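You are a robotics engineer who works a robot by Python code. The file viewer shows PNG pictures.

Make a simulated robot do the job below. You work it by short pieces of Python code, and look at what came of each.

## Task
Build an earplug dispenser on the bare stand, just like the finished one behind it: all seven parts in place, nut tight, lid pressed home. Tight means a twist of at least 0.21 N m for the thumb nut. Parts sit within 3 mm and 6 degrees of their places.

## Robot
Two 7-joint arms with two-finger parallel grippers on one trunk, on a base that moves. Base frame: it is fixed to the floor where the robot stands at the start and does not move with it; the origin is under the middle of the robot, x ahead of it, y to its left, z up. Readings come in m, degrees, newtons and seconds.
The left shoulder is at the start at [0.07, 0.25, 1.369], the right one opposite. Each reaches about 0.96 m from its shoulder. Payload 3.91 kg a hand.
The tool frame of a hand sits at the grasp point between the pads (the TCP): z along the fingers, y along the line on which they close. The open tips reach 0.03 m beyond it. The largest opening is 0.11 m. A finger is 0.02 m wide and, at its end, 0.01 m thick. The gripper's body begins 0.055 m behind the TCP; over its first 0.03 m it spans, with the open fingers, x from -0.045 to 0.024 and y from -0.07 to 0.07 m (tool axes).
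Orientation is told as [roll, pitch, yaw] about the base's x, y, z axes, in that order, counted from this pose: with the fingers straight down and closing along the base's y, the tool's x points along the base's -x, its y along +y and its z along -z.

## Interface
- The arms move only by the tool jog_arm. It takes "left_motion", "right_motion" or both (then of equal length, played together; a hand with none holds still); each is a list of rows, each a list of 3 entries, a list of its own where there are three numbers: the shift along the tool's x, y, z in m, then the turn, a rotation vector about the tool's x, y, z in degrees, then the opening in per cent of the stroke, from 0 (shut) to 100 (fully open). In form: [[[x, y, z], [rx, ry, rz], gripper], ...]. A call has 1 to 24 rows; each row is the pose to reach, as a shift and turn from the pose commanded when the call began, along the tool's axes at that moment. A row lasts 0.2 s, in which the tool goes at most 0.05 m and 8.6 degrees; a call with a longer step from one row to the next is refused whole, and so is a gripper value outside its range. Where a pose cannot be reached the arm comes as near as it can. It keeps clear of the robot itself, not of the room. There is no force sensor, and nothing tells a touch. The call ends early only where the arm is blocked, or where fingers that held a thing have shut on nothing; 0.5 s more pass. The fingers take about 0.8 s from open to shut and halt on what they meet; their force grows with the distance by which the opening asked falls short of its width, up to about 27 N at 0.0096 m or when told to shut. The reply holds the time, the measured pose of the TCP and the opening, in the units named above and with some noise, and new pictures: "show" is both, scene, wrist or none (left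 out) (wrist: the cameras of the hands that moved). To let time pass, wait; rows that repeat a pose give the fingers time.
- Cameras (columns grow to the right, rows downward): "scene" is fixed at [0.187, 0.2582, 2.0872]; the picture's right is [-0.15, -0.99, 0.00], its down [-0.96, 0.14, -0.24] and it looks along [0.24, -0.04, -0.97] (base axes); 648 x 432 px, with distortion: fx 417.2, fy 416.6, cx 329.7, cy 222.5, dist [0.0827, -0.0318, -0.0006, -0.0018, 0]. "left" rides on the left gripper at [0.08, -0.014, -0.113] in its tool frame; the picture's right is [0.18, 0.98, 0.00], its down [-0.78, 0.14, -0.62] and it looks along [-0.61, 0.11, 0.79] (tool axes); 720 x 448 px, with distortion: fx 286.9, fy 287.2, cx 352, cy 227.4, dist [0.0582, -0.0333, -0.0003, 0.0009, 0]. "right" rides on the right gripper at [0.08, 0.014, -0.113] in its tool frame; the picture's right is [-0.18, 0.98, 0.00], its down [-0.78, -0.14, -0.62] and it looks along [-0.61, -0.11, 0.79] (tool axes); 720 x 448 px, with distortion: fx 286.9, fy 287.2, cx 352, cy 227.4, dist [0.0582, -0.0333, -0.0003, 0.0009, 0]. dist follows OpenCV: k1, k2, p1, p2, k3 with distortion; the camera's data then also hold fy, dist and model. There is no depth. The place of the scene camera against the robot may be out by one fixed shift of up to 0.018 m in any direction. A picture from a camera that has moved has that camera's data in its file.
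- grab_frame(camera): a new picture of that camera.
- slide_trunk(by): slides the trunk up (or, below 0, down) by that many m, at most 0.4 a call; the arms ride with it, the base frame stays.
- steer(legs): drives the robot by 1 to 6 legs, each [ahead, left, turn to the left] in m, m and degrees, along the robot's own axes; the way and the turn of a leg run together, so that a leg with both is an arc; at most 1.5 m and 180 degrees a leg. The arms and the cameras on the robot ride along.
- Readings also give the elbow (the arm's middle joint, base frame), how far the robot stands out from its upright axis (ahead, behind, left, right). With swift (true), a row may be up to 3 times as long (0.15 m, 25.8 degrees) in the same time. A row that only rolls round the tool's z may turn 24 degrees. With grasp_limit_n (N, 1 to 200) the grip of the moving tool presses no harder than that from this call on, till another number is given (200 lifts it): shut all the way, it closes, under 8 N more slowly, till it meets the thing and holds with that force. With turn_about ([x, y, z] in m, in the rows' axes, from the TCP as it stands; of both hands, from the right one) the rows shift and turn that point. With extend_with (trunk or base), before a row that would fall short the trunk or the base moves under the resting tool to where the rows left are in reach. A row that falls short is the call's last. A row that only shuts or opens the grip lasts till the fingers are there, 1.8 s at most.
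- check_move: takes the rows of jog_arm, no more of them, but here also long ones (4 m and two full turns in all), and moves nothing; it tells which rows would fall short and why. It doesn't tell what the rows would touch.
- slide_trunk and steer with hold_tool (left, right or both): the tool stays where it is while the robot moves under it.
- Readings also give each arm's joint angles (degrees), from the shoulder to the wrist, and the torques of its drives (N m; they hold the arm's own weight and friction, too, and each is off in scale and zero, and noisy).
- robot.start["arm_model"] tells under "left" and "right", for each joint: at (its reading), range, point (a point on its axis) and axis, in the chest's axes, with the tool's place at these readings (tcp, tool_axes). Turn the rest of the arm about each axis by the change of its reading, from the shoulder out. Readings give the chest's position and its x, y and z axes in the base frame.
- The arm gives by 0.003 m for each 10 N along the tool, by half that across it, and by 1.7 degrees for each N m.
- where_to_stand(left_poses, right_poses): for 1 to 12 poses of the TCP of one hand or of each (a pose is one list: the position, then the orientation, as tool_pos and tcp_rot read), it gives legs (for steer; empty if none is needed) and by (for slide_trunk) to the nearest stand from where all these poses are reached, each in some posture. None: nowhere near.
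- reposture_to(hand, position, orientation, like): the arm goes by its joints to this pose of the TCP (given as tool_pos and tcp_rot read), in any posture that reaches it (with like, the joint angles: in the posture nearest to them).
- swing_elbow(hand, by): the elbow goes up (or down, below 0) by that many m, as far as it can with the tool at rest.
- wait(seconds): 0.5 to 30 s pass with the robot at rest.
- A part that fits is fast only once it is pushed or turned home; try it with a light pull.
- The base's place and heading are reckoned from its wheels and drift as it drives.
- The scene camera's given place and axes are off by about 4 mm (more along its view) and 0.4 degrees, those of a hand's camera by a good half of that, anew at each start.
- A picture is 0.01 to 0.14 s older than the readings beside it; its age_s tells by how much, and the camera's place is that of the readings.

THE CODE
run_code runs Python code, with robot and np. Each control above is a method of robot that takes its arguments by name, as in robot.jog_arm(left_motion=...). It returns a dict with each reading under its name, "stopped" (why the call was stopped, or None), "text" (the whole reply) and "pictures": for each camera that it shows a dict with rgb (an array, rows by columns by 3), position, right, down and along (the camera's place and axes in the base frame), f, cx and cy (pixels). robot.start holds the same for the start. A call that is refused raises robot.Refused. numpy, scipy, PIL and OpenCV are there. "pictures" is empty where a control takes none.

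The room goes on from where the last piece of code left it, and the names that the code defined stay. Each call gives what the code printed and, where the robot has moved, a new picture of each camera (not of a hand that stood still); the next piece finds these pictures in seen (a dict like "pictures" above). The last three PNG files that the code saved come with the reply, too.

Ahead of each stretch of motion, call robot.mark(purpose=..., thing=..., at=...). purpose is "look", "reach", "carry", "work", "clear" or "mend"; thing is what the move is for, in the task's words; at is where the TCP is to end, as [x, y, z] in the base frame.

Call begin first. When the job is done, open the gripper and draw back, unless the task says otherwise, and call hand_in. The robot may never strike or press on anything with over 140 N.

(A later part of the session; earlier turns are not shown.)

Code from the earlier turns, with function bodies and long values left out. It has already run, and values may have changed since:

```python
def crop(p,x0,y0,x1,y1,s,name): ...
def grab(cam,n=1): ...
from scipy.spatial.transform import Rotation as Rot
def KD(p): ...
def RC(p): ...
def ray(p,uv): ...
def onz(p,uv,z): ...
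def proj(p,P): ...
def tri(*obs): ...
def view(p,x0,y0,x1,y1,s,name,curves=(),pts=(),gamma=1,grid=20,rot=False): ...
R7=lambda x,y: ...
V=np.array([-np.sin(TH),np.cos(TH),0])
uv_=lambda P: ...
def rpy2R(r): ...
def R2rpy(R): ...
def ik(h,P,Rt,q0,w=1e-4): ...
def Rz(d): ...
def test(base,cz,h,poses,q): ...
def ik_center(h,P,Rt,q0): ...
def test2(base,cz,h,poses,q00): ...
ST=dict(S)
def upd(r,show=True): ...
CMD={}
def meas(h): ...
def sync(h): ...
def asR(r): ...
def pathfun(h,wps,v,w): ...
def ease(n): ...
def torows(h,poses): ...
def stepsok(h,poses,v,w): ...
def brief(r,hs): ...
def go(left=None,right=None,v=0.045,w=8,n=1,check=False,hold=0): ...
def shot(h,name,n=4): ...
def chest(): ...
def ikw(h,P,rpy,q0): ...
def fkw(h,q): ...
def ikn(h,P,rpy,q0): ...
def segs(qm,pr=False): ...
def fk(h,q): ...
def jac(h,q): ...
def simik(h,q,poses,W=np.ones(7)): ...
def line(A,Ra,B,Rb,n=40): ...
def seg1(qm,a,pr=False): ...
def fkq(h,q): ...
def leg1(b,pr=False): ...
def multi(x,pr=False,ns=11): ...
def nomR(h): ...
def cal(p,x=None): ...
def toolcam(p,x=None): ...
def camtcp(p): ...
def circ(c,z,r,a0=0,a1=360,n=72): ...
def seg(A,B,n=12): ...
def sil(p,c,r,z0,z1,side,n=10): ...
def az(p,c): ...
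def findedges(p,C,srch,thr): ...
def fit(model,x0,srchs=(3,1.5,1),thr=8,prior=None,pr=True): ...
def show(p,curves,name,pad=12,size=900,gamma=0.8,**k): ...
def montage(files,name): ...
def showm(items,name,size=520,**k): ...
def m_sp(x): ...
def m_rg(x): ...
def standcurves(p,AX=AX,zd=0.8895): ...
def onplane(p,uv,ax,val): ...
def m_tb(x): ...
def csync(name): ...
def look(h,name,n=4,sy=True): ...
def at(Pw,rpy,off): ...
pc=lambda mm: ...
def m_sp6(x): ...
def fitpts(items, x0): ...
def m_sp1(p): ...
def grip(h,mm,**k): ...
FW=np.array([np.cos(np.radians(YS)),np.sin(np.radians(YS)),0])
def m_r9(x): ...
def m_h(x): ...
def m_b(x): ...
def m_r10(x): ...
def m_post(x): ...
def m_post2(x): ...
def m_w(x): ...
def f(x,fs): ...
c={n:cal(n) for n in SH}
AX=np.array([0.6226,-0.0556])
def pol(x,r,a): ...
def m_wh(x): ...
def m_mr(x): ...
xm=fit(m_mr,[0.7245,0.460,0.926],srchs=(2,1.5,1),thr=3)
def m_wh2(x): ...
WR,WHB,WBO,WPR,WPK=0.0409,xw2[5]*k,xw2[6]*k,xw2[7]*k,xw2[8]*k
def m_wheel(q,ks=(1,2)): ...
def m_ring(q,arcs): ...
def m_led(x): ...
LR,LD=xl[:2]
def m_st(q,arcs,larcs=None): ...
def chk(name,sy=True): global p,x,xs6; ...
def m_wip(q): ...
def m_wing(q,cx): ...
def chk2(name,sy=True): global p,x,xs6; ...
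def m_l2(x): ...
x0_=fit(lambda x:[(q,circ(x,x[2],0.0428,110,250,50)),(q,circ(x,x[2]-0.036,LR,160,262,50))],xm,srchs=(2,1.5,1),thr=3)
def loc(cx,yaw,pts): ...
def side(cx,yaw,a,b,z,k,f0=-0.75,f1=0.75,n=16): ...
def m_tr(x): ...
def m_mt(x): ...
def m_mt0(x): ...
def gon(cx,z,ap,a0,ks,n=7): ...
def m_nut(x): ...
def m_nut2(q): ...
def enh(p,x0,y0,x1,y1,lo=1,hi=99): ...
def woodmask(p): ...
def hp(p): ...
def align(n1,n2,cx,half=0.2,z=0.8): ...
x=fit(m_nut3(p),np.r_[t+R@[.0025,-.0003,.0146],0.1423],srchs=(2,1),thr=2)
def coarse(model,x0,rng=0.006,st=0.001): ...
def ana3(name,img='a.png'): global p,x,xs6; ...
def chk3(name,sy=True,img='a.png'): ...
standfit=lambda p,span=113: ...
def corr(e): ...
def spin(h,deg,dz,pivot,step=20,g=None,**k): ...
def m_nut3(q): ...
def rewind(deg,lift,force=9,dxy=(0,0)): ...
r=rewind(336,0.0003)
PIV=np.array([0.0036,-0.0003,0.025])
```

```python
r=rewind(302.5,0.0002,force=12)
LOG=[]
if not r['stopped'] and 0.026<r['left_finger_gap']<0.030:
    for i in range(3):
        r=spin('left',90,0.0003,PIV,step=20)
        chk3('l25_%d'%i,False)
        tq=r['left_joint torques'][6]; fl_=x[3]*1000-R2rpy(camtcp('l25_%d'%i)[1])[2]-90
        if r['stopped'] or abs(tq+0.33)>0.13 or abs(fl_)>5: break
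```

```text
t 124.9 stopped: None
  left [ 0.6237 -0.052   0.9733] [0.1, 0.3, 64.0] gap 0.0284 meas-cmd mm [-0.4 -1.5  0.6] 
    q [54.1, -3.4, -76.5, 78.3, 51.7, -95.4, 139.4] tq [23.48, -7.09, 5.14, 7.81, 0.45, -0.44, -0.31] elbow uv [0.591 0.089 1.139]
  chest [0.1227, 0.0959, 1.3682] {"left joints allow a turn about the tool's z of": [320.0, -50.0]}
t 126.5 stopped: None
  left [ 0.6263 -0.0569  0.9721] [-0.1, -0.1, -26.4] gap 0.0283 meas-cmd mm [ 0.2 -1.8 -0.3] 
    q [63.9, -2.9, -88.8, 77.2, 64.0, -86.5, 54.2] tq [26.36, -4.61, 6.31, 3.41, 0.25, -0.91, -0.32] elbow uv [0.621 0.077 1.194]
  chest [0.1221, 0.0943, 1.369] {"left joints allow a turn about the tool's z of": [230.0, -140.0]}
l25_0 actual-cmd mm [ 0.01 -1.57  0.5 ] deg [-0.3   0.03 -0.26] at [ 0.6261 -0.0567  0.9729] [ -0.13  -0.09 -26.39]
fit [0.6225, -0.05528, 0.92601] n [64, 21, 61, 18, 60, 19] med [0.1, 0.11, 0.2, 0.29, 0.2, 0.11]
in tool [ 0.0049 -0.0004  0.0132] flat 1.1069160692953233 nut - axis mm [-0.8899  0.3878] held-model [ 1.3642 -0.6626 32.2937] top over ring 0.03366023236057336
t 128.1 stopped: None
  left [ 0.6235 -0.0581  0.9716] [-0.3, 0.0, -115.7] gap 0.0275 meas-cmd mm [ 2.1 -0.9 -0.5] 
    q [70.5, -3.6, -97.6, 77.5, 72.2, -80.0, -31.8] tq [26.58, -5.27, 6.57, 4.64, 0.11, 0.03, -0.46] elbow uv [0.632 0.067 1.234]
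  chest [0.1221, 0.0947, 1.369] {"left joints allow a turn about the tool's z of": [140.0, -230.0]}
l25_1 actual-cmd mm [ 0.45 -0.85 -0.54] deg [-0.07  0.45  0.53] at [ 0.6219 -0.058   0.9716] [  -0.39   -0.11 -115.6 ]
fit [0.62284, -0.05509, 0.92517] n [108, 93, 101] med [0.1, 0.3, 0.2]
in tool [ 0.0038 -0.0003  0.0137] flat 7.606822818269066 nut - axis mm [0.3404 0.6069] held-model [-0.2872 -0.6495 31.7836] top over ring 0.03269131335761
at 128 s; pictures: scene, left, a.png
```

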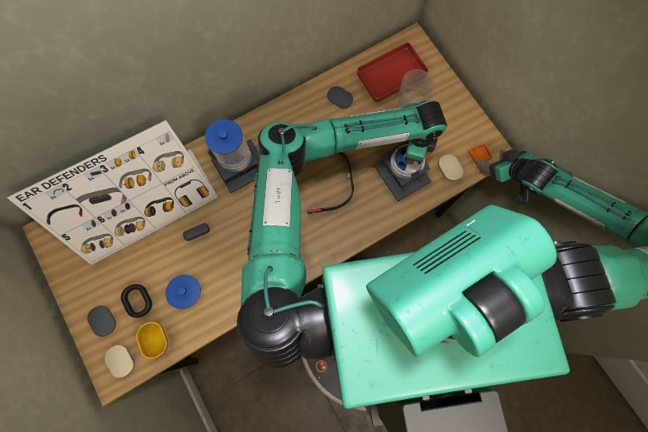

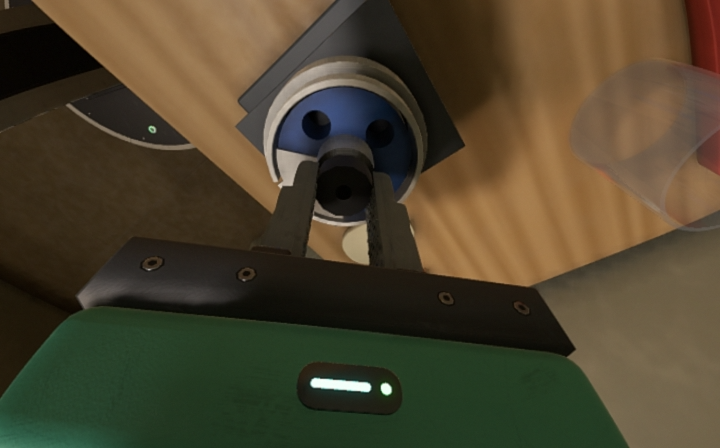

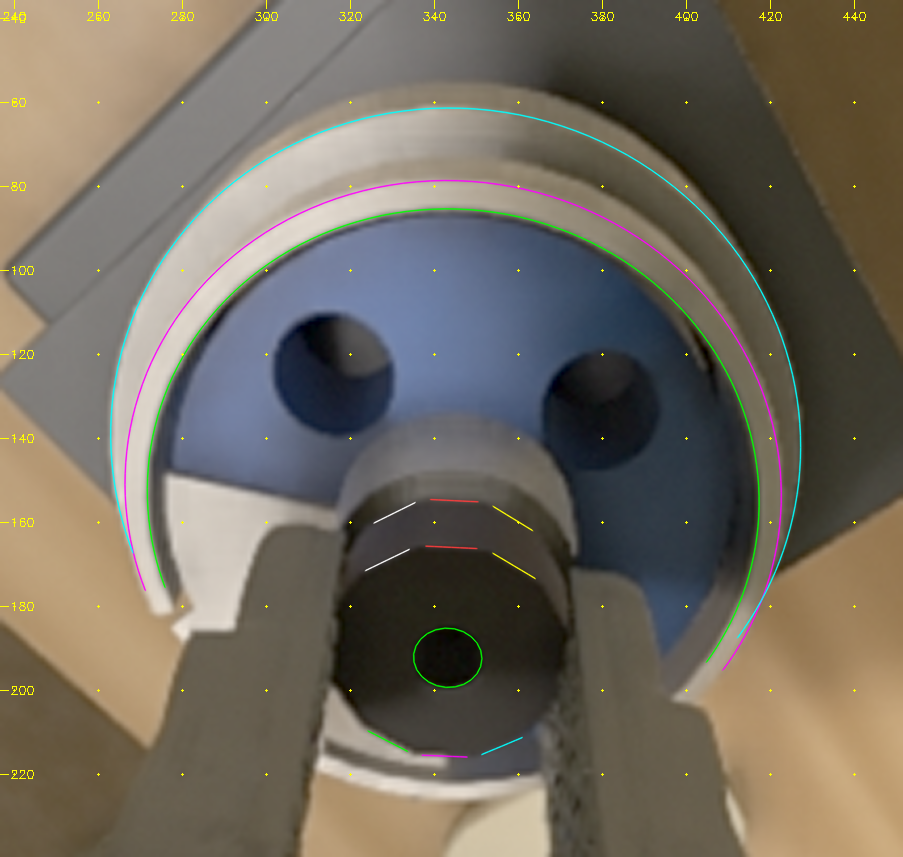

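```python
def tq7(n=2):
    v=[ST['left_joint torques'][6]]
    for i in range(n): v.append(upd(robot.wait(seconds=0.5),False)['left_joint torques'][6])
    print('tq7',v,np.mean(v).round(3)); return np.mean(v)
r=spin('left',20,0.0,PIV,step=8,grasp_limit_n=20)
tq7(1); chk3('l26',False)
```

```text
t 129.6 stopped: None
  left [ 0.6223 -0.0581  0.9723] [-0.2, -0.3, -135.8] gap 0.0284 meas-cmd mm [ 1.9 -1.6  0.2] 
    q [71.3, -3.5, -98.6, 77.8, 73.2, -79.0, -51.6] tq [27.37, -4.74, 6.21, 3.35, -0.04, 0.12, -0.55] elbow uv [0.639 0.069 1.239]
  chest [0.1217, 0.0946, 1.369] {"left joints allow a turn about the tool's z of": [120.0, -250.0]}
tq7 [-0.55, -0.56] -0.555
l26 actual-cmd mm [0.17 1.24 0.32] deg [-0.23  0.42  0.27] at [ 0.6205 -0.0553  0.9724] [  -0.2    -0.32 -135.86]
fit [0.62233, -0.0531, 0.92625] n [112, 97, 105] med [0.1, 0.3, 0.21]
in tool [ 0.0039 -0.0003  0.0132] flat -11.744762467233244 nut - axis mm [0.7229 0.7037] held-model [-0.3804 -0.3422 31.5522] top over ring 0.03298387759865562
at 130 s; pictures: scene, left, a.png
```

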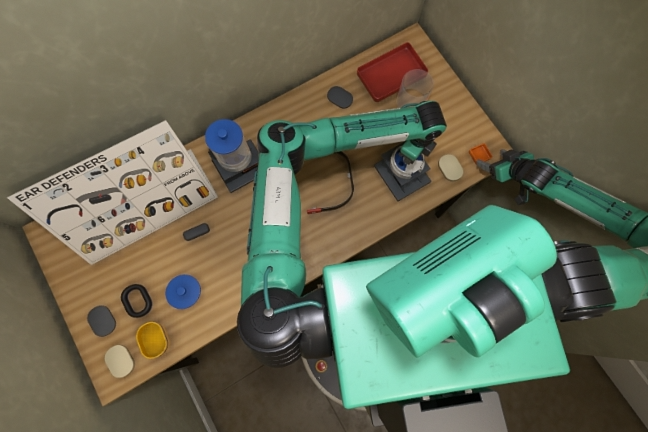

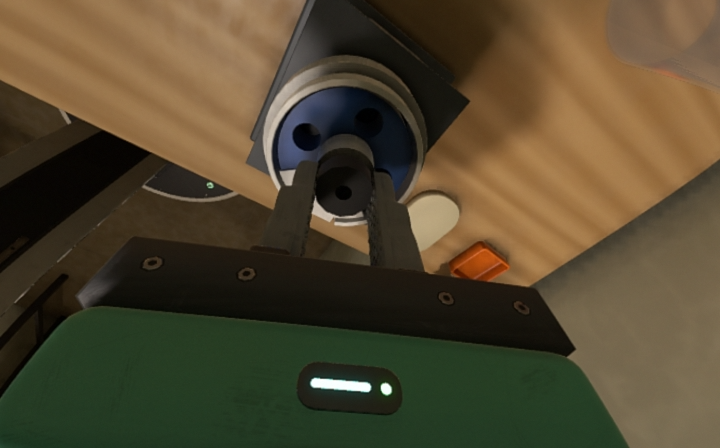

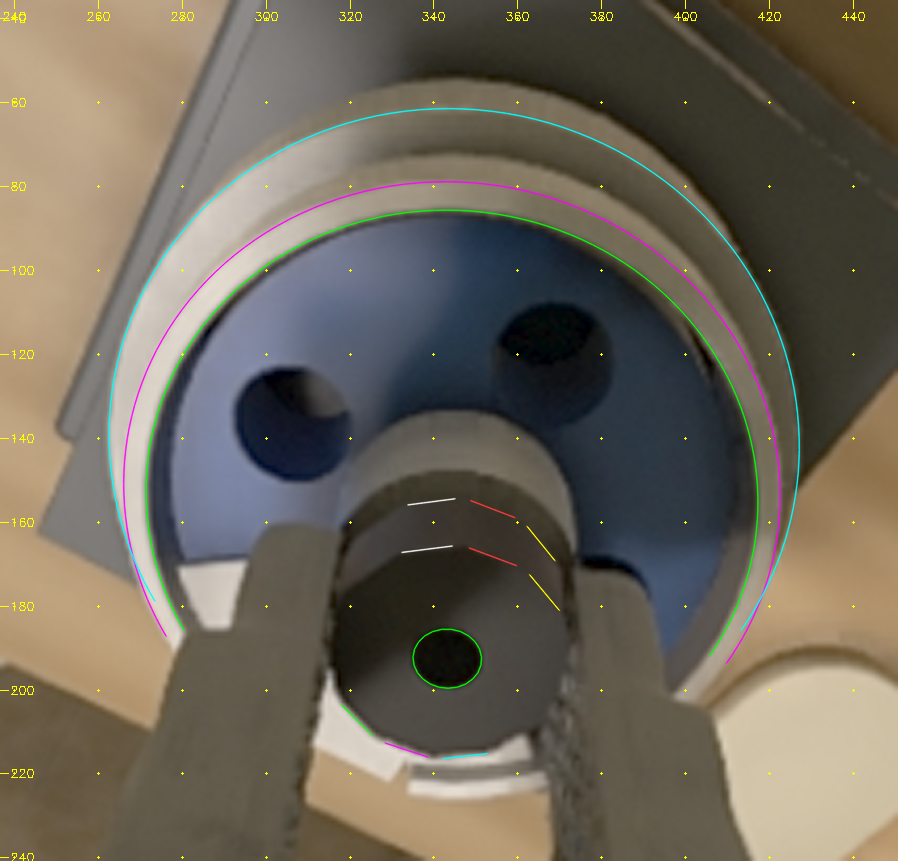

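```python
r=spin('left',24,0.0,PIV,step=7,grasp_limit_n=200)
tq7(2); chk3('l27',False)
```

```text
t 131.9 stopped: None
  left [ 0.6213 -0.0557  0.9718] [-0.2, -0.3, -159.8] gap 0.0289 meas-cmd mm [ 1.8 -0.4 -0.3] 
    q [73.0, -3.7, -100.8, 78.1, 75.2, -77.5, -74.8] tq [29.78, -4.42, 9.24, 3.61, -0.17, 0.14, -0.32] elbow uv [0.638 0.064 1.248]
  chest [0.1221, 0.0947, 1.3686] {"left joints allow a turn about the tool's z of": [90.0, -270.0]}
tq7 [-0.32, -0.62, -0.11] -0.35
l27 actual-cmd mm [ 0.55 -1.55  0.49] deg [-0.06  0.49  0.25] at [ 0.62   -0.0569  0.9726] [  -0.23   -0.38 -159.88]
fit [0.6231, -0.05544, 0.92593] n [112, 95, 102] med [0.12, 0.39, 0.27]
in tool [ 0.0043 -0.0003  0.0137] flat 5.722388315697486 nut - axis mm [0.7369 0.3011] held-model [-1.045  -0.315  32.0398] top over ring 0.0329245692740755
at 133 s; pictures: scene, left, a.png
```

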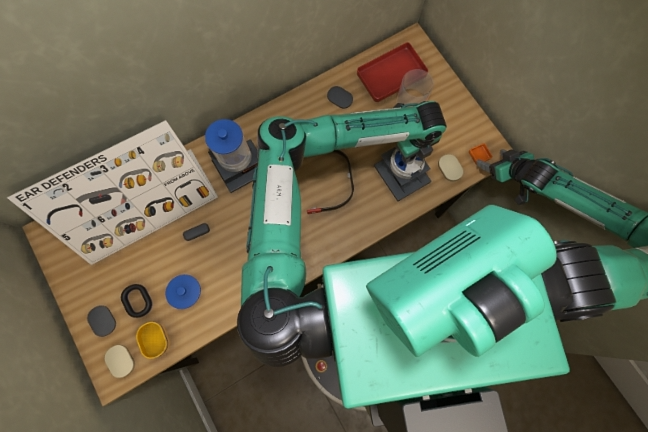

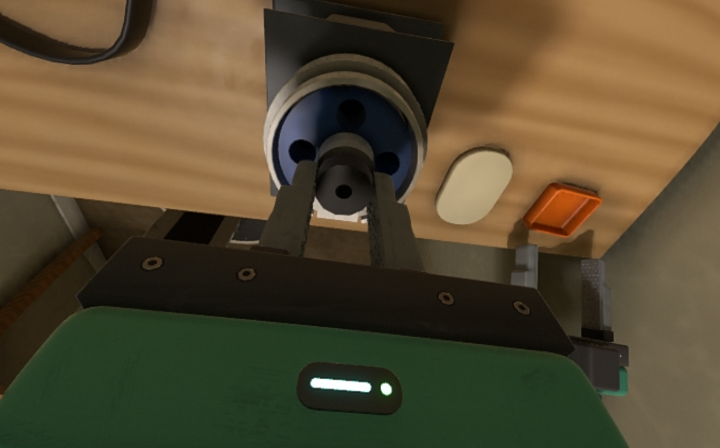

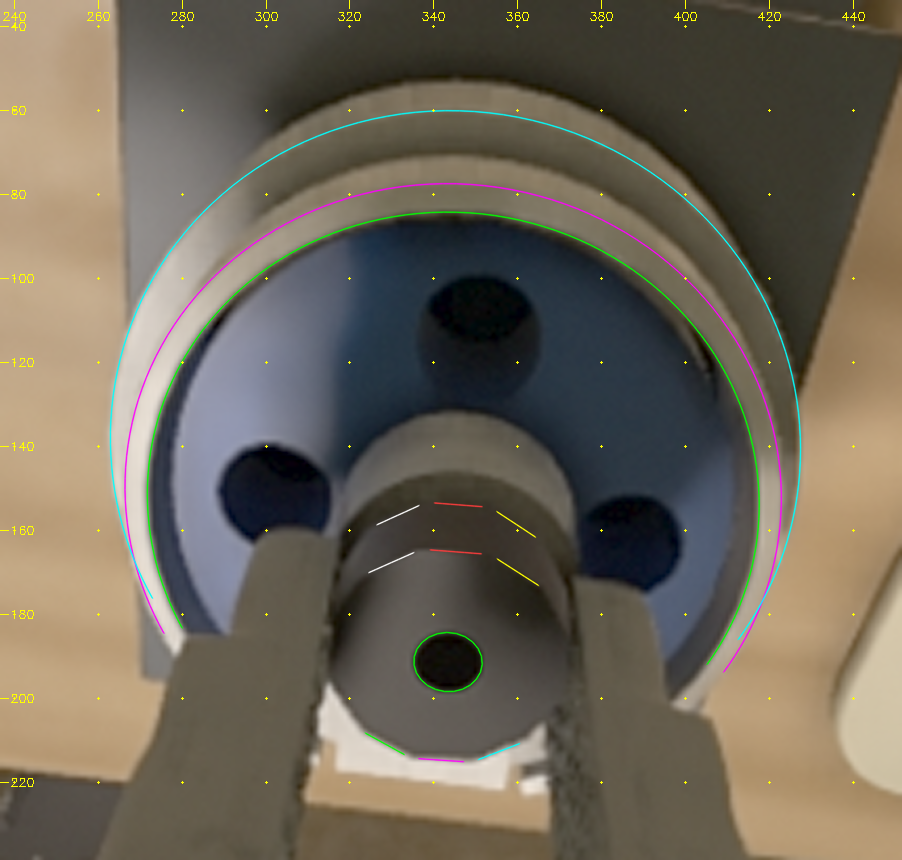

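```python
a_prev=x[3]*1000
r=spin('left',23,0.0,PIV,step=6)
tq7(3); chk3('l28',False); print('nut turned (mod 30)',(x[3]*1000-a_prev+20)%30-20)
```

```text
t 134.4 stopped: None
  left [ 0.6211 -0.0545  0.9717] [0.0, -0.5, 178.3] gap 0.027 meas-cmd mm [ 2.  -0.6 -0.4] 
    q [73.8, -3.6, -101.6, 78.3, 76.2, -76.6, -96.5] tq [30.01, -6.22, 7.56, 2.99, -0.13, 0.24, -0.95] elbow uv [0.641 0.065 1.257]
  chest [0.1219, 0.0945, 1.3686] {"left joints allow a turn about the tool's z of": [70.0, -290.0]}
tq7 [-0.95, -0.9, -0.68, -0.77] -0.825
l28 actual-cmd mm [ 0.84 -0.63  0.89] deg [-0.2   0.25  0.73] at [ 0.62   -0.0545  0.973 ] [  0.07  -0.19 177.6 ]
fit [0.62323, -0.05453, 0.9262] n [112, 98, 97] med [0.1, 0.42, 0.38]
in tool [ 0.004  -0.0002  0.0141] flat -4.678574882963886 nut - axis mm [0.704  0.0147] held-model [-0.8983  0.1599 32.1802] top over ring 0.03268067498745608
nut turned (mod 30) -2.917351256111715
at 136 s; pictures: scene, left, a.png
```

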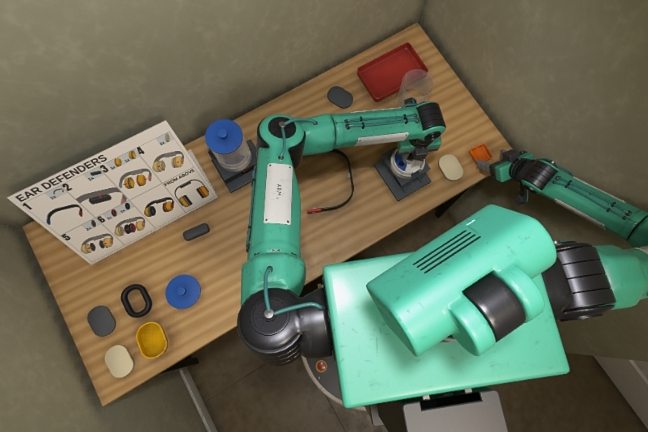

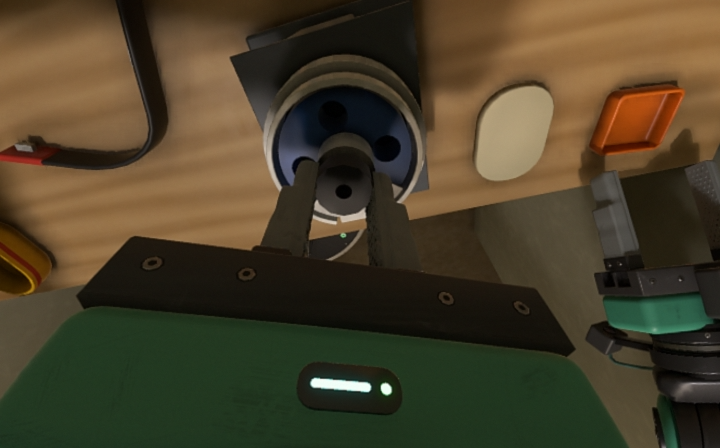

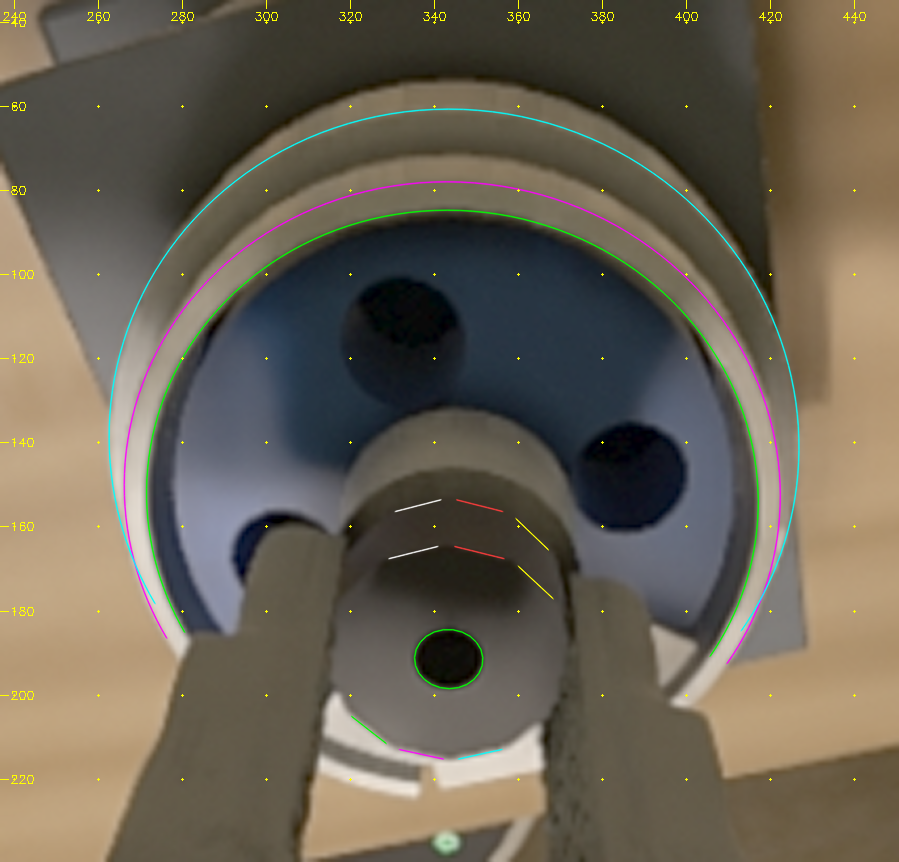

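```python
t,R=CMD['left']
robot.mark(purpose='clear',thing='thumb nut',at=(t+[0,0,0.04]).tolist())
grip('left',42)
go(left=[(t+[0,0,0.04],R)],v=0.03)
p=look('left','l29'); xs6,cv=standfit(p)
xx=fit(lambda x:[(p,circ(pol(xs6,WPR,x[0]*1000+90*k),xs6[2]-0.0087,WPK,n=30)) for k in(0,1,3)],[0.0223],thr=2)
view(p,260,40,440,215,5.5,'a.png',gamma=0.6,grid=10)
# tray
q=c['r23']
def m_tray(q):
    return lambda x:[(q,side(x,x[3]*1000,x[4],x[4],x[2],k)) for k in 'brl']+[(q,side(x,x[3]*1000,x[4],x[4],x[2]-x[5],'f'))]
xt23=fit(m_tray(q),coarse(m_tray(q),[0.645,-0.319,0.818,0.0153,0.0277,0.0185],0.003),thr=3,prior=lambda x:[(x[2]-x[5]-0.7995)/0.0003])
showm(m_tray(q)(xt23),'b.png',size=800)
view(c['l5'],470,130,665,285,6,'c.png',gamma=0.6,grid=10)
```

```text
t 137.2 stopped: None
  left [ 0.6207 -0.0541  0.9714] [-0.1, -0.1, 177.1] gap 0.0427 meas-cmd mm [ 1.6 -0.2 -0.7] 
    q [73.8, -3.5, -101.8, 78.6, 76.0, -76.5, -97.5] tq [27.49, -4.81, 7.11, 3.55, 0.04, 0.08, -0.33] elbow uv [0.641 0.065 1.257]
  chest [0.1219, 0.0947, 1.3686] {"left joints allow a turn about the tool's z of": [70.0, -290.0]}
t 138.1 stopped: None
  left [ 0.6206 -0.0556  1.0119] [-0.1, -0.1, 177.2] gap 0.0427 meas-cmd mm [ 1.5 -1.7 -0.2] 
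    q [77.2, -3.0, -100.0, 81.4, 78.5, -79.0, -96.3] tq [27.57, -3.25, 7.4, 1.73, 0.19, 0.02, -0.41] elbow uv [0.648 0.065 1.277]
  chest [0.1217, 0.0948, 1.3694] {"left joints allow a turn about the tool's z of": [70.0, -290.0]}
l29 actual-cmd mm [-0.53 -0.86 -0.2 ] deg [-0.16  0.19  0.32] at [ 0.6186 -0.0548  1.0119] [  0.03  -0.14 177.19]
fit [0.62226, -0.05455, 0.92486] n [112, 92, 107] med [0.11, 0.3, 0.11]
fit [0.02264] n [27, 28, 27] med [0.58, 0.35, 0.83]
fit [0.64604, -0.32111, 0.81555, 0.0154, 0.02678, 0.01605] n [16, 16, 16, 16] med [0.25, 0.25, 0.08, 0.09]
at 138 s; pictures: scene, left, a.png, b.png, c.png
```

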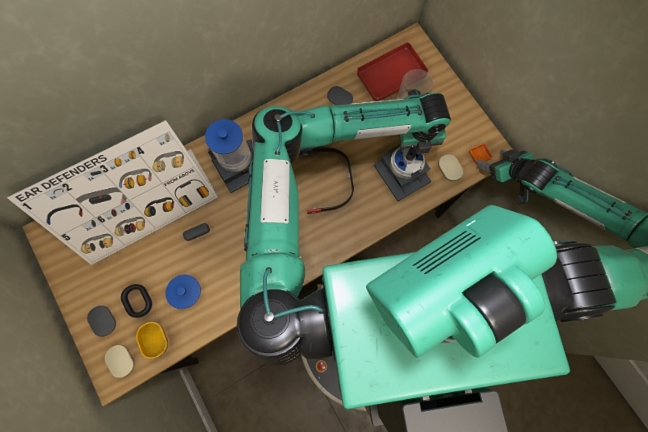

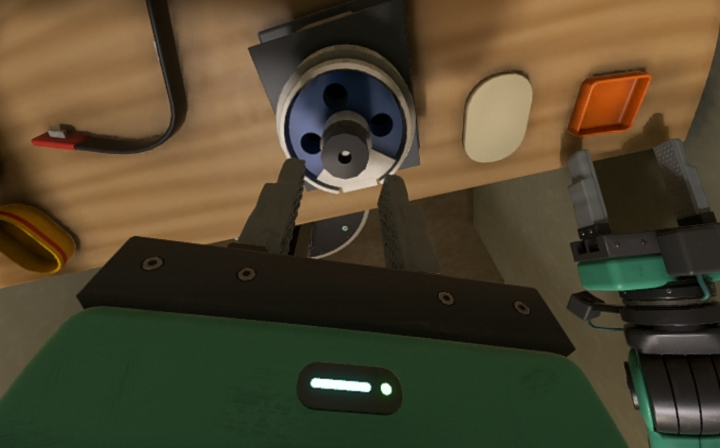

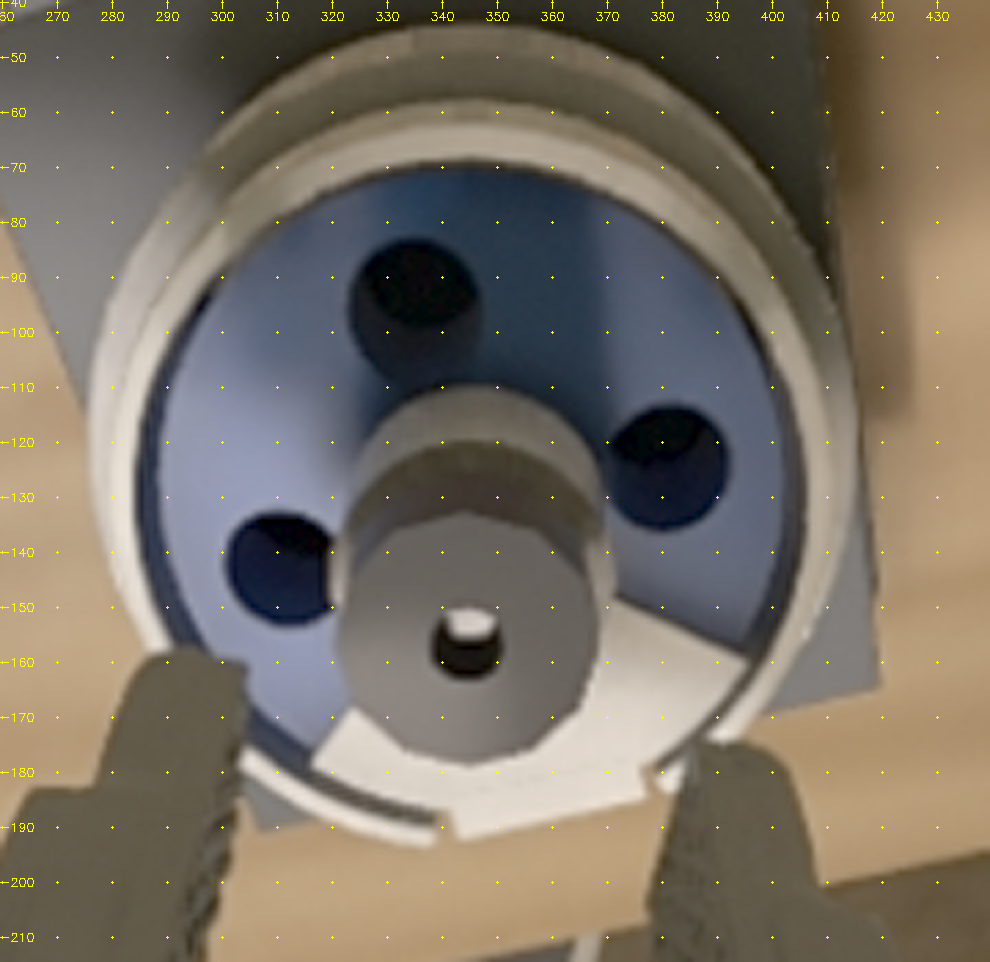

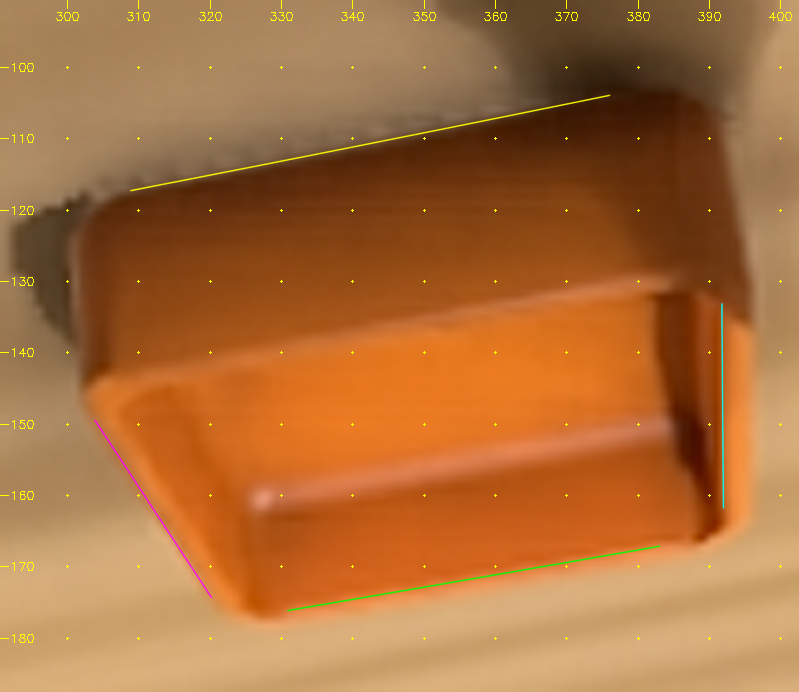

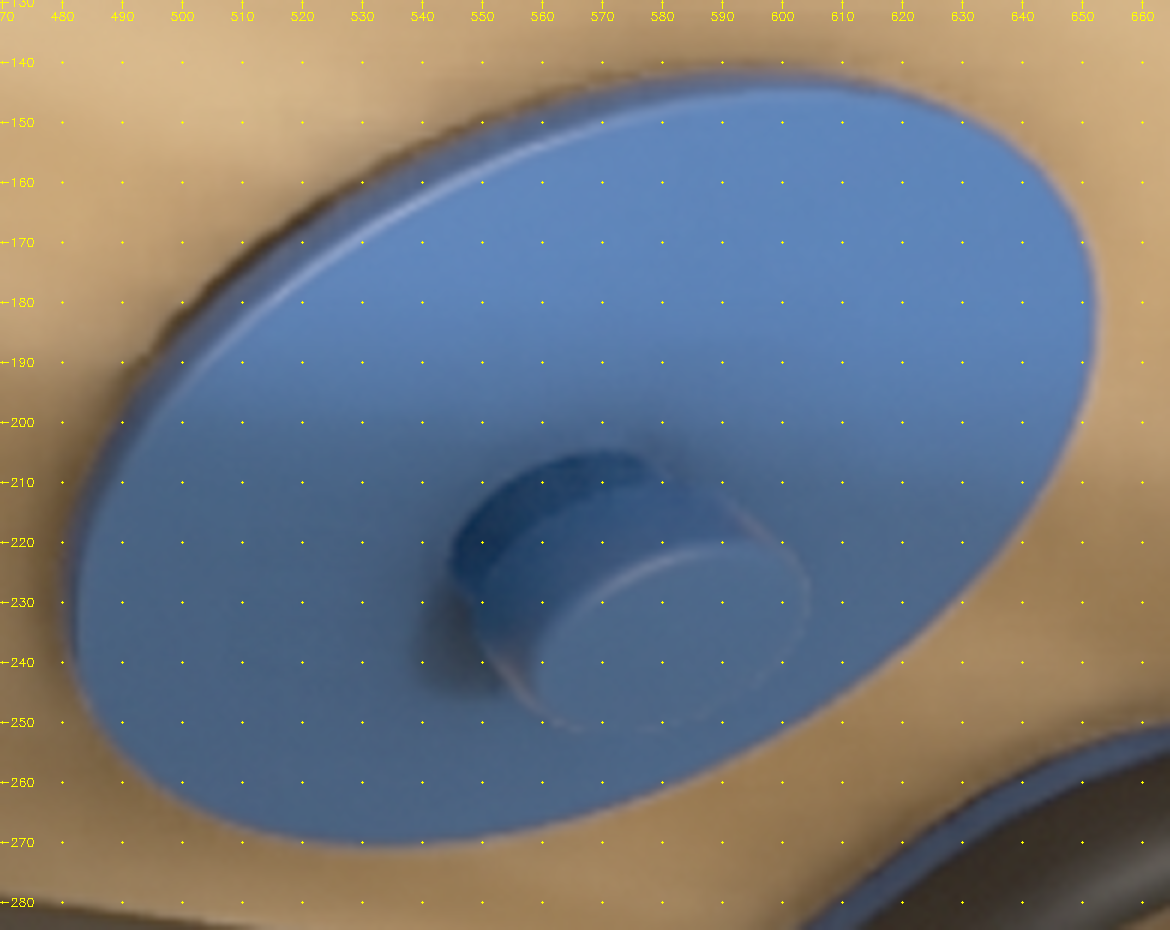

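```python
q=c['r23']
sd_=lambda k,dz=0:(lambda x:side(x,x[3]*1000,x[4],x[4],x[2]-dz*(x[2]-0.8000),k,-1.3,1.3))
xt23=fitpts([(q,np.array([(396,140),(396.2,160)]),sd_('l')),(q,np.array([(304.3,149.5),(320.3,174)]),sd_('r')),(q,np.array([(331,177.6),(383,168.6)]),sd_('b')),(q,np.array([(309,117.2),(376,104)]),sd_('f',1)),(q,np.array([(312,142),(378,129.8)]),sd_('f'))],[0.646,-0.32,0.817,0.0154,0.0277])
def m_lid(x):
    o=[]
    for n in('l3','l4','l5'):
        a=az(c[n],x); o+=[(c[n],circ(x,x[2],x[3],a+115,a+245,40)),(c[n],circ(x,x[2]-x[4],x[3],a-70,a+20,30))]
    return o
xld=fit(m_lid,coarse(m_lid,[0.349,0.670,0.812,0.051,0.003],0.008,0.002),thr=4)
kn=tri((c['l5'],(581,236)),(c['l4'],(567,212.5)),(c['l3'],(526,187.5))); print(kn)
hh=[(zz,np.linalg.norm(onz(c['l5'],(581,236),zz)[:2]-xld[:2])) for zz in np.arange(.815,.85,.0005)]; print('knob top',min(hh,key=lambda a:a[1]))
def m_ml(x):
    o=[]
    for n,cx in(('l0',x[0:2]),('l1',x[2:4])):
        a=az(c[n],cx); z=x[4] if n=='l0' else x[5]; o+=[(c[n],circ(cx,z,xld[3],a+140,a+245,40)),(c[n],circ(cx,z-xld[4],xld[3],a-60,a+50,40))]
    return o
xml=fit(m_ml,[0.7279,0.4643,0.727,0.462,1.0245,1.0275],srchs=(8,5,3,1.5,1),thr=6); print(x0_,xm)
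x1_=fit(lambda x:[(c['l1'],circ(x,x[2],0.0428,175,255,50)),(c['l1'],circ(x,x[2]-0.036,LR,235,268,20))],xm,srchs=(2,1.5,1),thr=3)
showm(m_lid(xld),'a.png',size=450); showm(m_ml(xml),'b.png',size=600)
```

```text
[ 0.6461 -0.3194  0.8161  0.0155  0.0279] [ 0.3 -0.3 -0.1  0.1  0.   0.1 -0.1  0.1 -0.2  0.1]
fit [0.34872, 0.67197, 0.81145, 0.04915, 0.00617] n [37, 24, 11, 26, 27, 19] med [0.27, 0.47, 0.45, 0.22, 0.48, 0.72]
(array([0.3487, 0.6726, 0.8288]), [0.0014, 0.0015, 0.0007])
knob top (np.float64(0.8304999999999982), np.float64(0.0011028906266089685))
fit [0.72454, 0.45931, 0.72412, 0.45882, 1.02985, 1.03206] n [40, 40, 39, 38] med [0.1, 0.1, 0.18, 0.2]
[0.7279 0.4643 0.9229] [0.7263 0.4606 0.927 ]
fit [0.72479, 0.46324, 0.92347] n [50, 20] med [0.09, 0.05]
at 138 s; pictures: a.png, b.png
```

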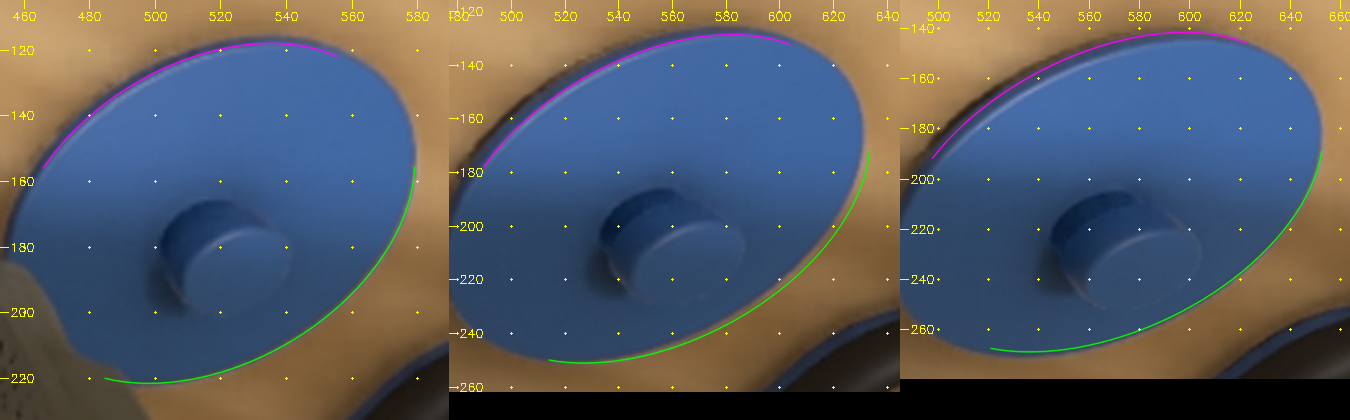

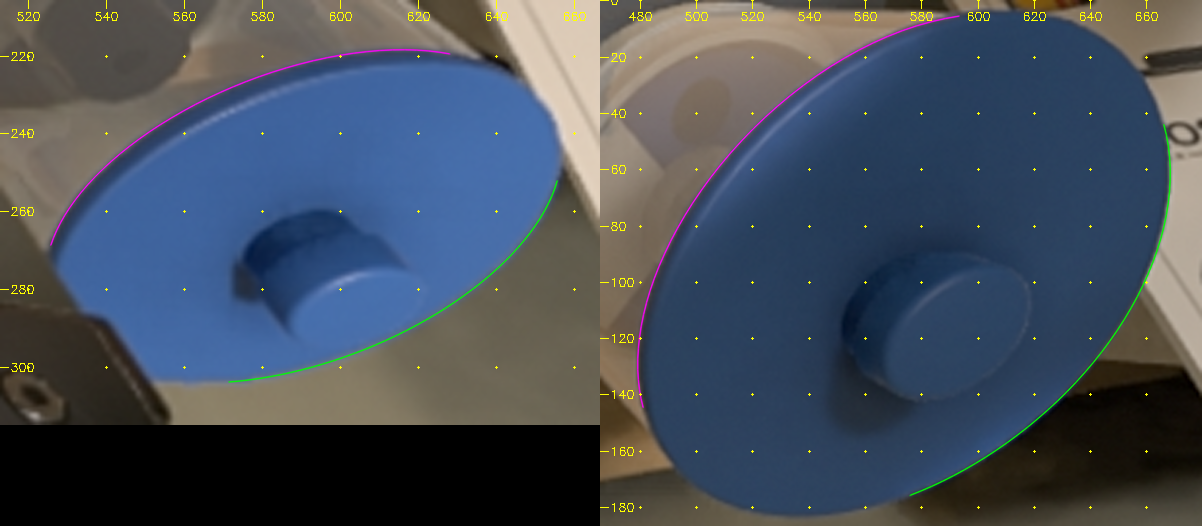

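```python
def stepsok(h,poses,v,w):
    pp,Rp=CMD[h]
    for p,R,g in poses:
        rv=Rot.from_matrix(Rp.T@R).as_rotvec(degrees=True); lim=23 if np.abs(rv[:2]).max()<1e-4 else 8.5
        if np.linalg.norm(p-pp)>min(v*1.05,0.0495) or np.linalg.norm(rv)>min(w*1.05,lim): return False
        pp,Rp=p,R
    return True
TY=15.5; FT_=Rz(TY)@[1,0,0]; RT=[0,-40,TY]
GT=at(np.array([xt23[0],xt23[1],0.8118])-0.008*FT_,RT,[0,0,0.03])
t,R=CMD['left']
robot.mark(purpose='reach',thing='tray',at=GT.tolist())
go(left=[([0.50,0.30,1.0],R@Rz(-80)),([0.365,0.63,0.93],R@Rz(-155),pc(44)),([0.349,0.672,0.885],R@Rz(-167),pc(44))],right=[(GT,RT)],w=14)
q=look('right','r24'); look('left','l30')
def m_tray2(q):
    return lambda x:[(q,side(x,x[3]*1000,.0279,.0279,x[2],'b',-.5,.5)),(q,side(x,x[3]*1000,.0279,.0279,x[2]-0.016,'f'))]+[(q,sil(q,loc(x,x[3]*1000,[[-.0235,s*.0235,0]])[0],0.0044,x[2]-.013,x[2]-.003,-s)) for s in(1,-1)]
xt24=fit(m_tray2(q),coarse(m_tray2(q),xt23[:4],0.003),thr=3); showm(m_tray2(q)(xt24),'a.png',size=900,pad=35)
t,R=CMD['right']; print('tip rel tray',Rz(-TY)@(t+R@[0,0,.03]-xt24[:3]))
```

```text
Traceback (most recent call last):
  File "code90", line 13, in <module>
    go(left=[([0.50,0.30,1.0],R@Rz(-80)),([0.365,0.63,0.93],R@Rz(-155),pc(44)),([0.349,0.672,0.885],R@Rz(-167),pc(44))],right=[(GT,RT)],w=14)
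    ~~^^^^^^^^^^^^^^^^^^^^^^^^^^^^^^^^^^^^^^^^^^^^^^^^^^^^^^^^^^^^^^^^^^^^^^^^^^^^^^^^^^^^^^^^^^^^^^^^^^^^^^^^^^^^^^^^^^^^^^^^^^^^^^^^^^^^^^^
  File "code11", line 48, in go
    r=upd(robot.jog_arm(**kw),False)
          ~~~~~~~~~~~~~^^^^^^
Refused: row 3 steps farther than a row can; nothing moved
at 138 s; pictures: scene
```

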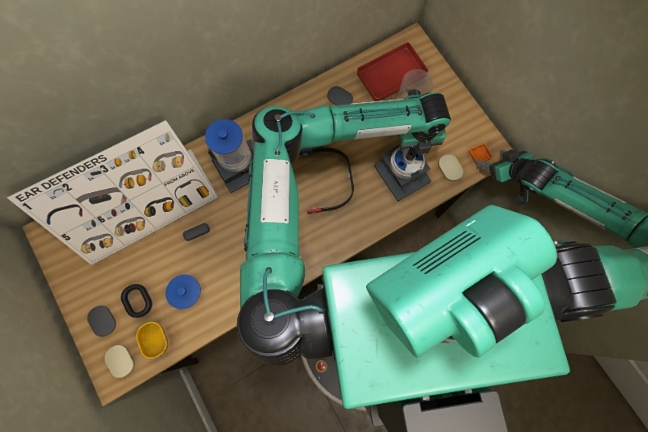

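```python
go(left=[([0.50,0.30,1.0],R@Rz(-72)),([0.365,0.63,0.93],R@Rz(-143),pc(44)),([0.349,0.672,0.885],R@Rz(-155),pc(44))],right=[(GT,RT)],w=8)
q=look('right','r24'); look('left','l30')
def m_tray2(q):
    return lambda x:[(q,side(x,x[3]*1000,.0279,.0279,x[2],'b',-.5,.5)),(q,side(x,x[3]*1000,.0279,.0279,x[2]-0.016,'f'))]+[(q,sil(q,loc(x,x[3]*1000,[[-.0235,s*.0235,0]])[0],0.0044,x[2]-.013,x[2]-.003,-s)) for s in(1,-1)]
xt24=fit(m_tray2(q),coarse(m_tray2(q),xt23[:4],0.003),thr=3); showm(m_tray2(q)(xt24),'a.png',size=900,pad=35)
t,R=CMD['right']; print('tip rel tray',Rz(-TY)@(t+R@[0,0,.03]-xt24[:3]))
```

```text
t 143.2 stopped: None
  left [0.3541 0.6732 0.8827] [-0.2, 0.3, -28.2] gap 0.0427 meas-cmd mm [ 5.1  1.2 -2.3] 
    q [56.8, 97.2, -114.7, 111.3, 65.7, -36.1, -2.6] tq [2.56, 11.01, 3.26, 2.89, 0.07, -0.1, -0.31] elbow uv [0.433 0.629 1.378]
  right [ 0.6209 -0.3273  0.8358] [0.1, -39.8, 15.7] gap 0.0728 meas-cmd mm [ 1.1 -0.6  1. ] 
    q [2.8, 61.9, -40.9, 97.1, 32.0, -23.5, 28.7] tq [8.82, 17.35, 8.38, 5.0, -0.14, 0.5, 0.04] elbow uv [ 0.007 -0.542  1.169]
  chest [0.1213, 0.0989, 1.3685] {"left joints allow a turn about the tool's z of": [170.0, -180.0], "right joints allow a turn about the tool's z of": [240.0, -300.0]}
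r24 actual-cmd mm [-0.73 -2.22 -0.75] deg [0.06 0.15 0.08] at [ 0.6191 -0.3289  0.834 ] [  0.13 -39.88  15.5 ]
l30 actual-cmd mm [ 5.78  2.51 -0.48] deg [-0.03  0.23 -0.41] at [0.3548 0.6745 0.8845] [ -0.22   0.3  -28.22]
fit [0.64761, -0.32005, 0.81462, 0.01484] n [16, 14, 9, 9] med [0.23, 0.11, 0.18, 0.57]
tip rel tray [-0.0106 -0.0009 -0.0036]
at 143 s; pictures: scene, right, left, a.png
```

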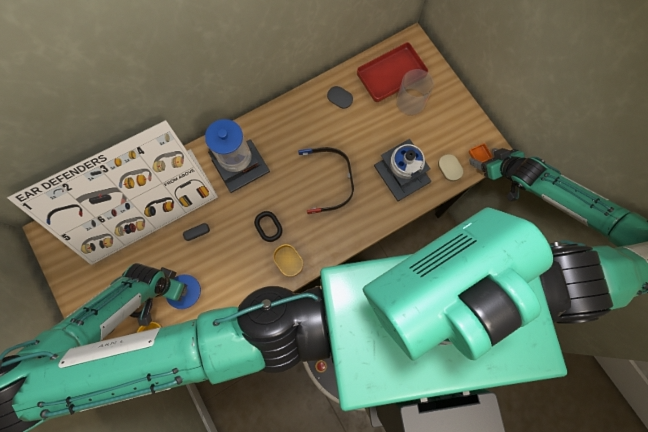

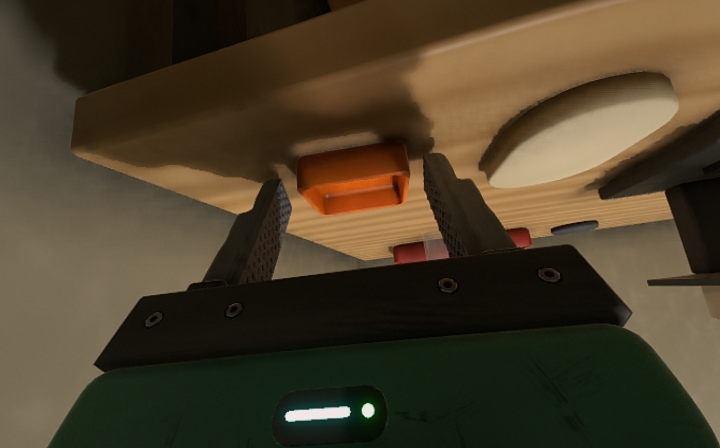

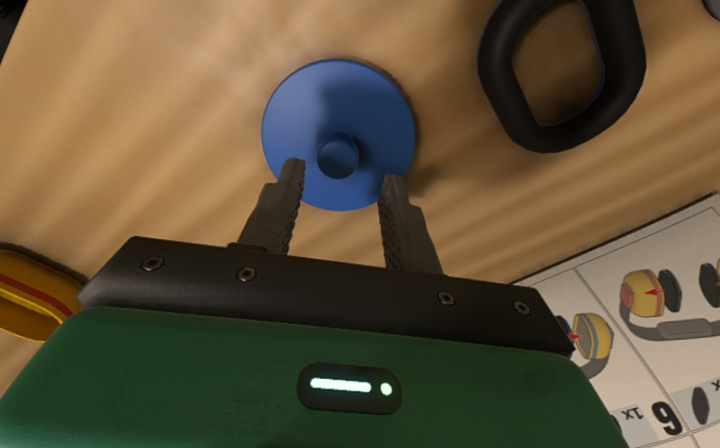

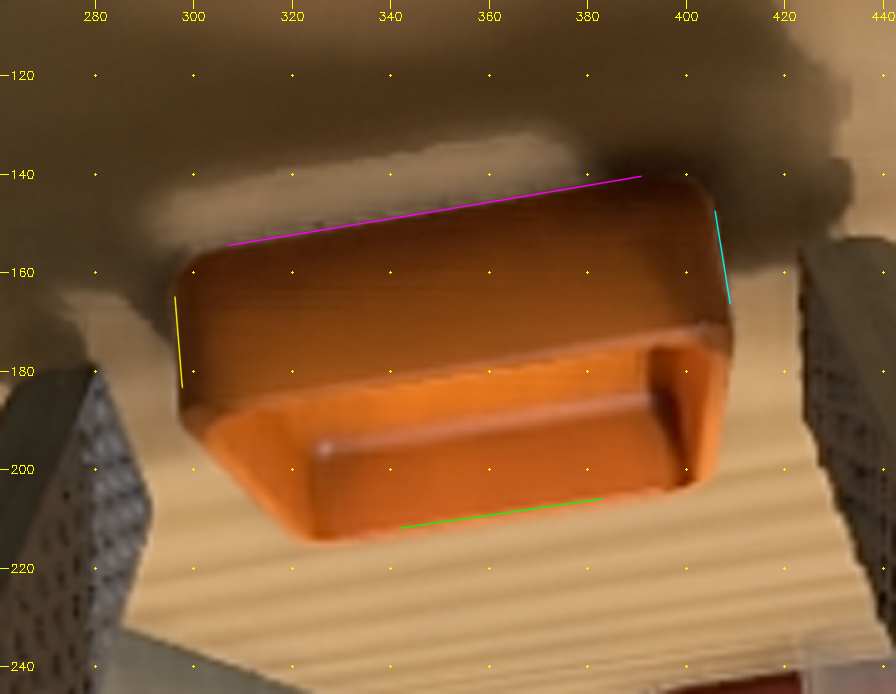

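```python
grip('right',0,grasp_limit_n=15)
q=look('right','r25'); t,R=CMD['right']
xt25=fit(m_tray2(q),coarse(m_tray2(q),xt24[:4],0.003),thr=3); tin=R.T@(xt25[:3]-t); print('tray in tool',tin,'yaw diff',xt25[3]*1000-R2rpy(R)[2])
ZB=0.8115; RS_=Rz(22.3-TY)@rpy2R([0.1,-39.9,TY])
T=at(np.array([*AX,ZB+0.016+0.009])-0.078*FW,RS_,tin); TF=at(np.array([*AX,ZB+0.016])-0.026*FW,RS_,tin)
if 0.053<ST['right_finger_gap']<0.058:
    robot.mark(purpose='carry',thing='tray',at=TF.tolist())
    go(right=[(t+[-0.003,0.008,0.03],R),((t+T)/2+[0,0,0.035],Rz(3.5)@R),(T-0.02*V+[0,0,0.01],RS_),(T,RS_)],v=0.035)
    q=look('right','r26'); view(q,200,100,520,290,4.5,'a.png',gamma=0.55,grid=10)
```

```text
t 144.4 stopped: None
  right [ 0.6213 -0.3273  0.8354] [-0.1, -39.9, 15.7] gap 0.0556 meas-cmd mm [2.2 1.6 1.4] 
    q [2.7, 61.8, -40.8, 97.1, 31.7, -23.6, 28.8] tq [9.64, 16.98, 8.38, 4.98, -0.11, 0.43, -0.08] elbow uv [ 0.009 -0.541  1.169]
  chest [0.1213, 0.0989, 1.3685] {"right joints allow a turn about the tool's z of": [240.0, -300.0]}
r25 actual-cmd mm [-0.13  0.76  0.32] deg [-0.19 -0.13  0.03] at [ 0.6189 -0.3282  0.8344] [ -0.16 -39.95  15.72]
fit [0.64715, -0.32217, 0.81616, 0.01031] n [14, 13, 9, 10] med [0.3, 0.38, 0.2, 0.1]
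tray in tool [-0.0104 -0.0018  0.0324] yaw diff -5.406343618881799
t 147.8 stopped: None
  right [ 0.5236 -0.0942  0.8548] [-0.4, -39.9, 22.7] gap 0.0556 meas-cmd mm [0.5 0.2 0.1] 
    q [-6.8, 42.5, -42.1, 118.2, 1.6, -48.4, 37.2] tq [5.64, 8.32, 4.8, 9.38, -0.25, 0.56, -0.13] elbow uv [-0.003 -0.444  1.068]
  chest [0.1197, 0.0993, 1.3693] {"right joints allow a turn about the tool's z of": [150.0, -290.0]}
r26 actual-cmd mm [ 0.19  2.24 -0.19] deg [-0.33 -0.2   0.09] at [ 0.5233 -0.0922  0.8545] [ -0.4  -39.96  22.71]
at 148 s; pictures: scene, right, a.png
```

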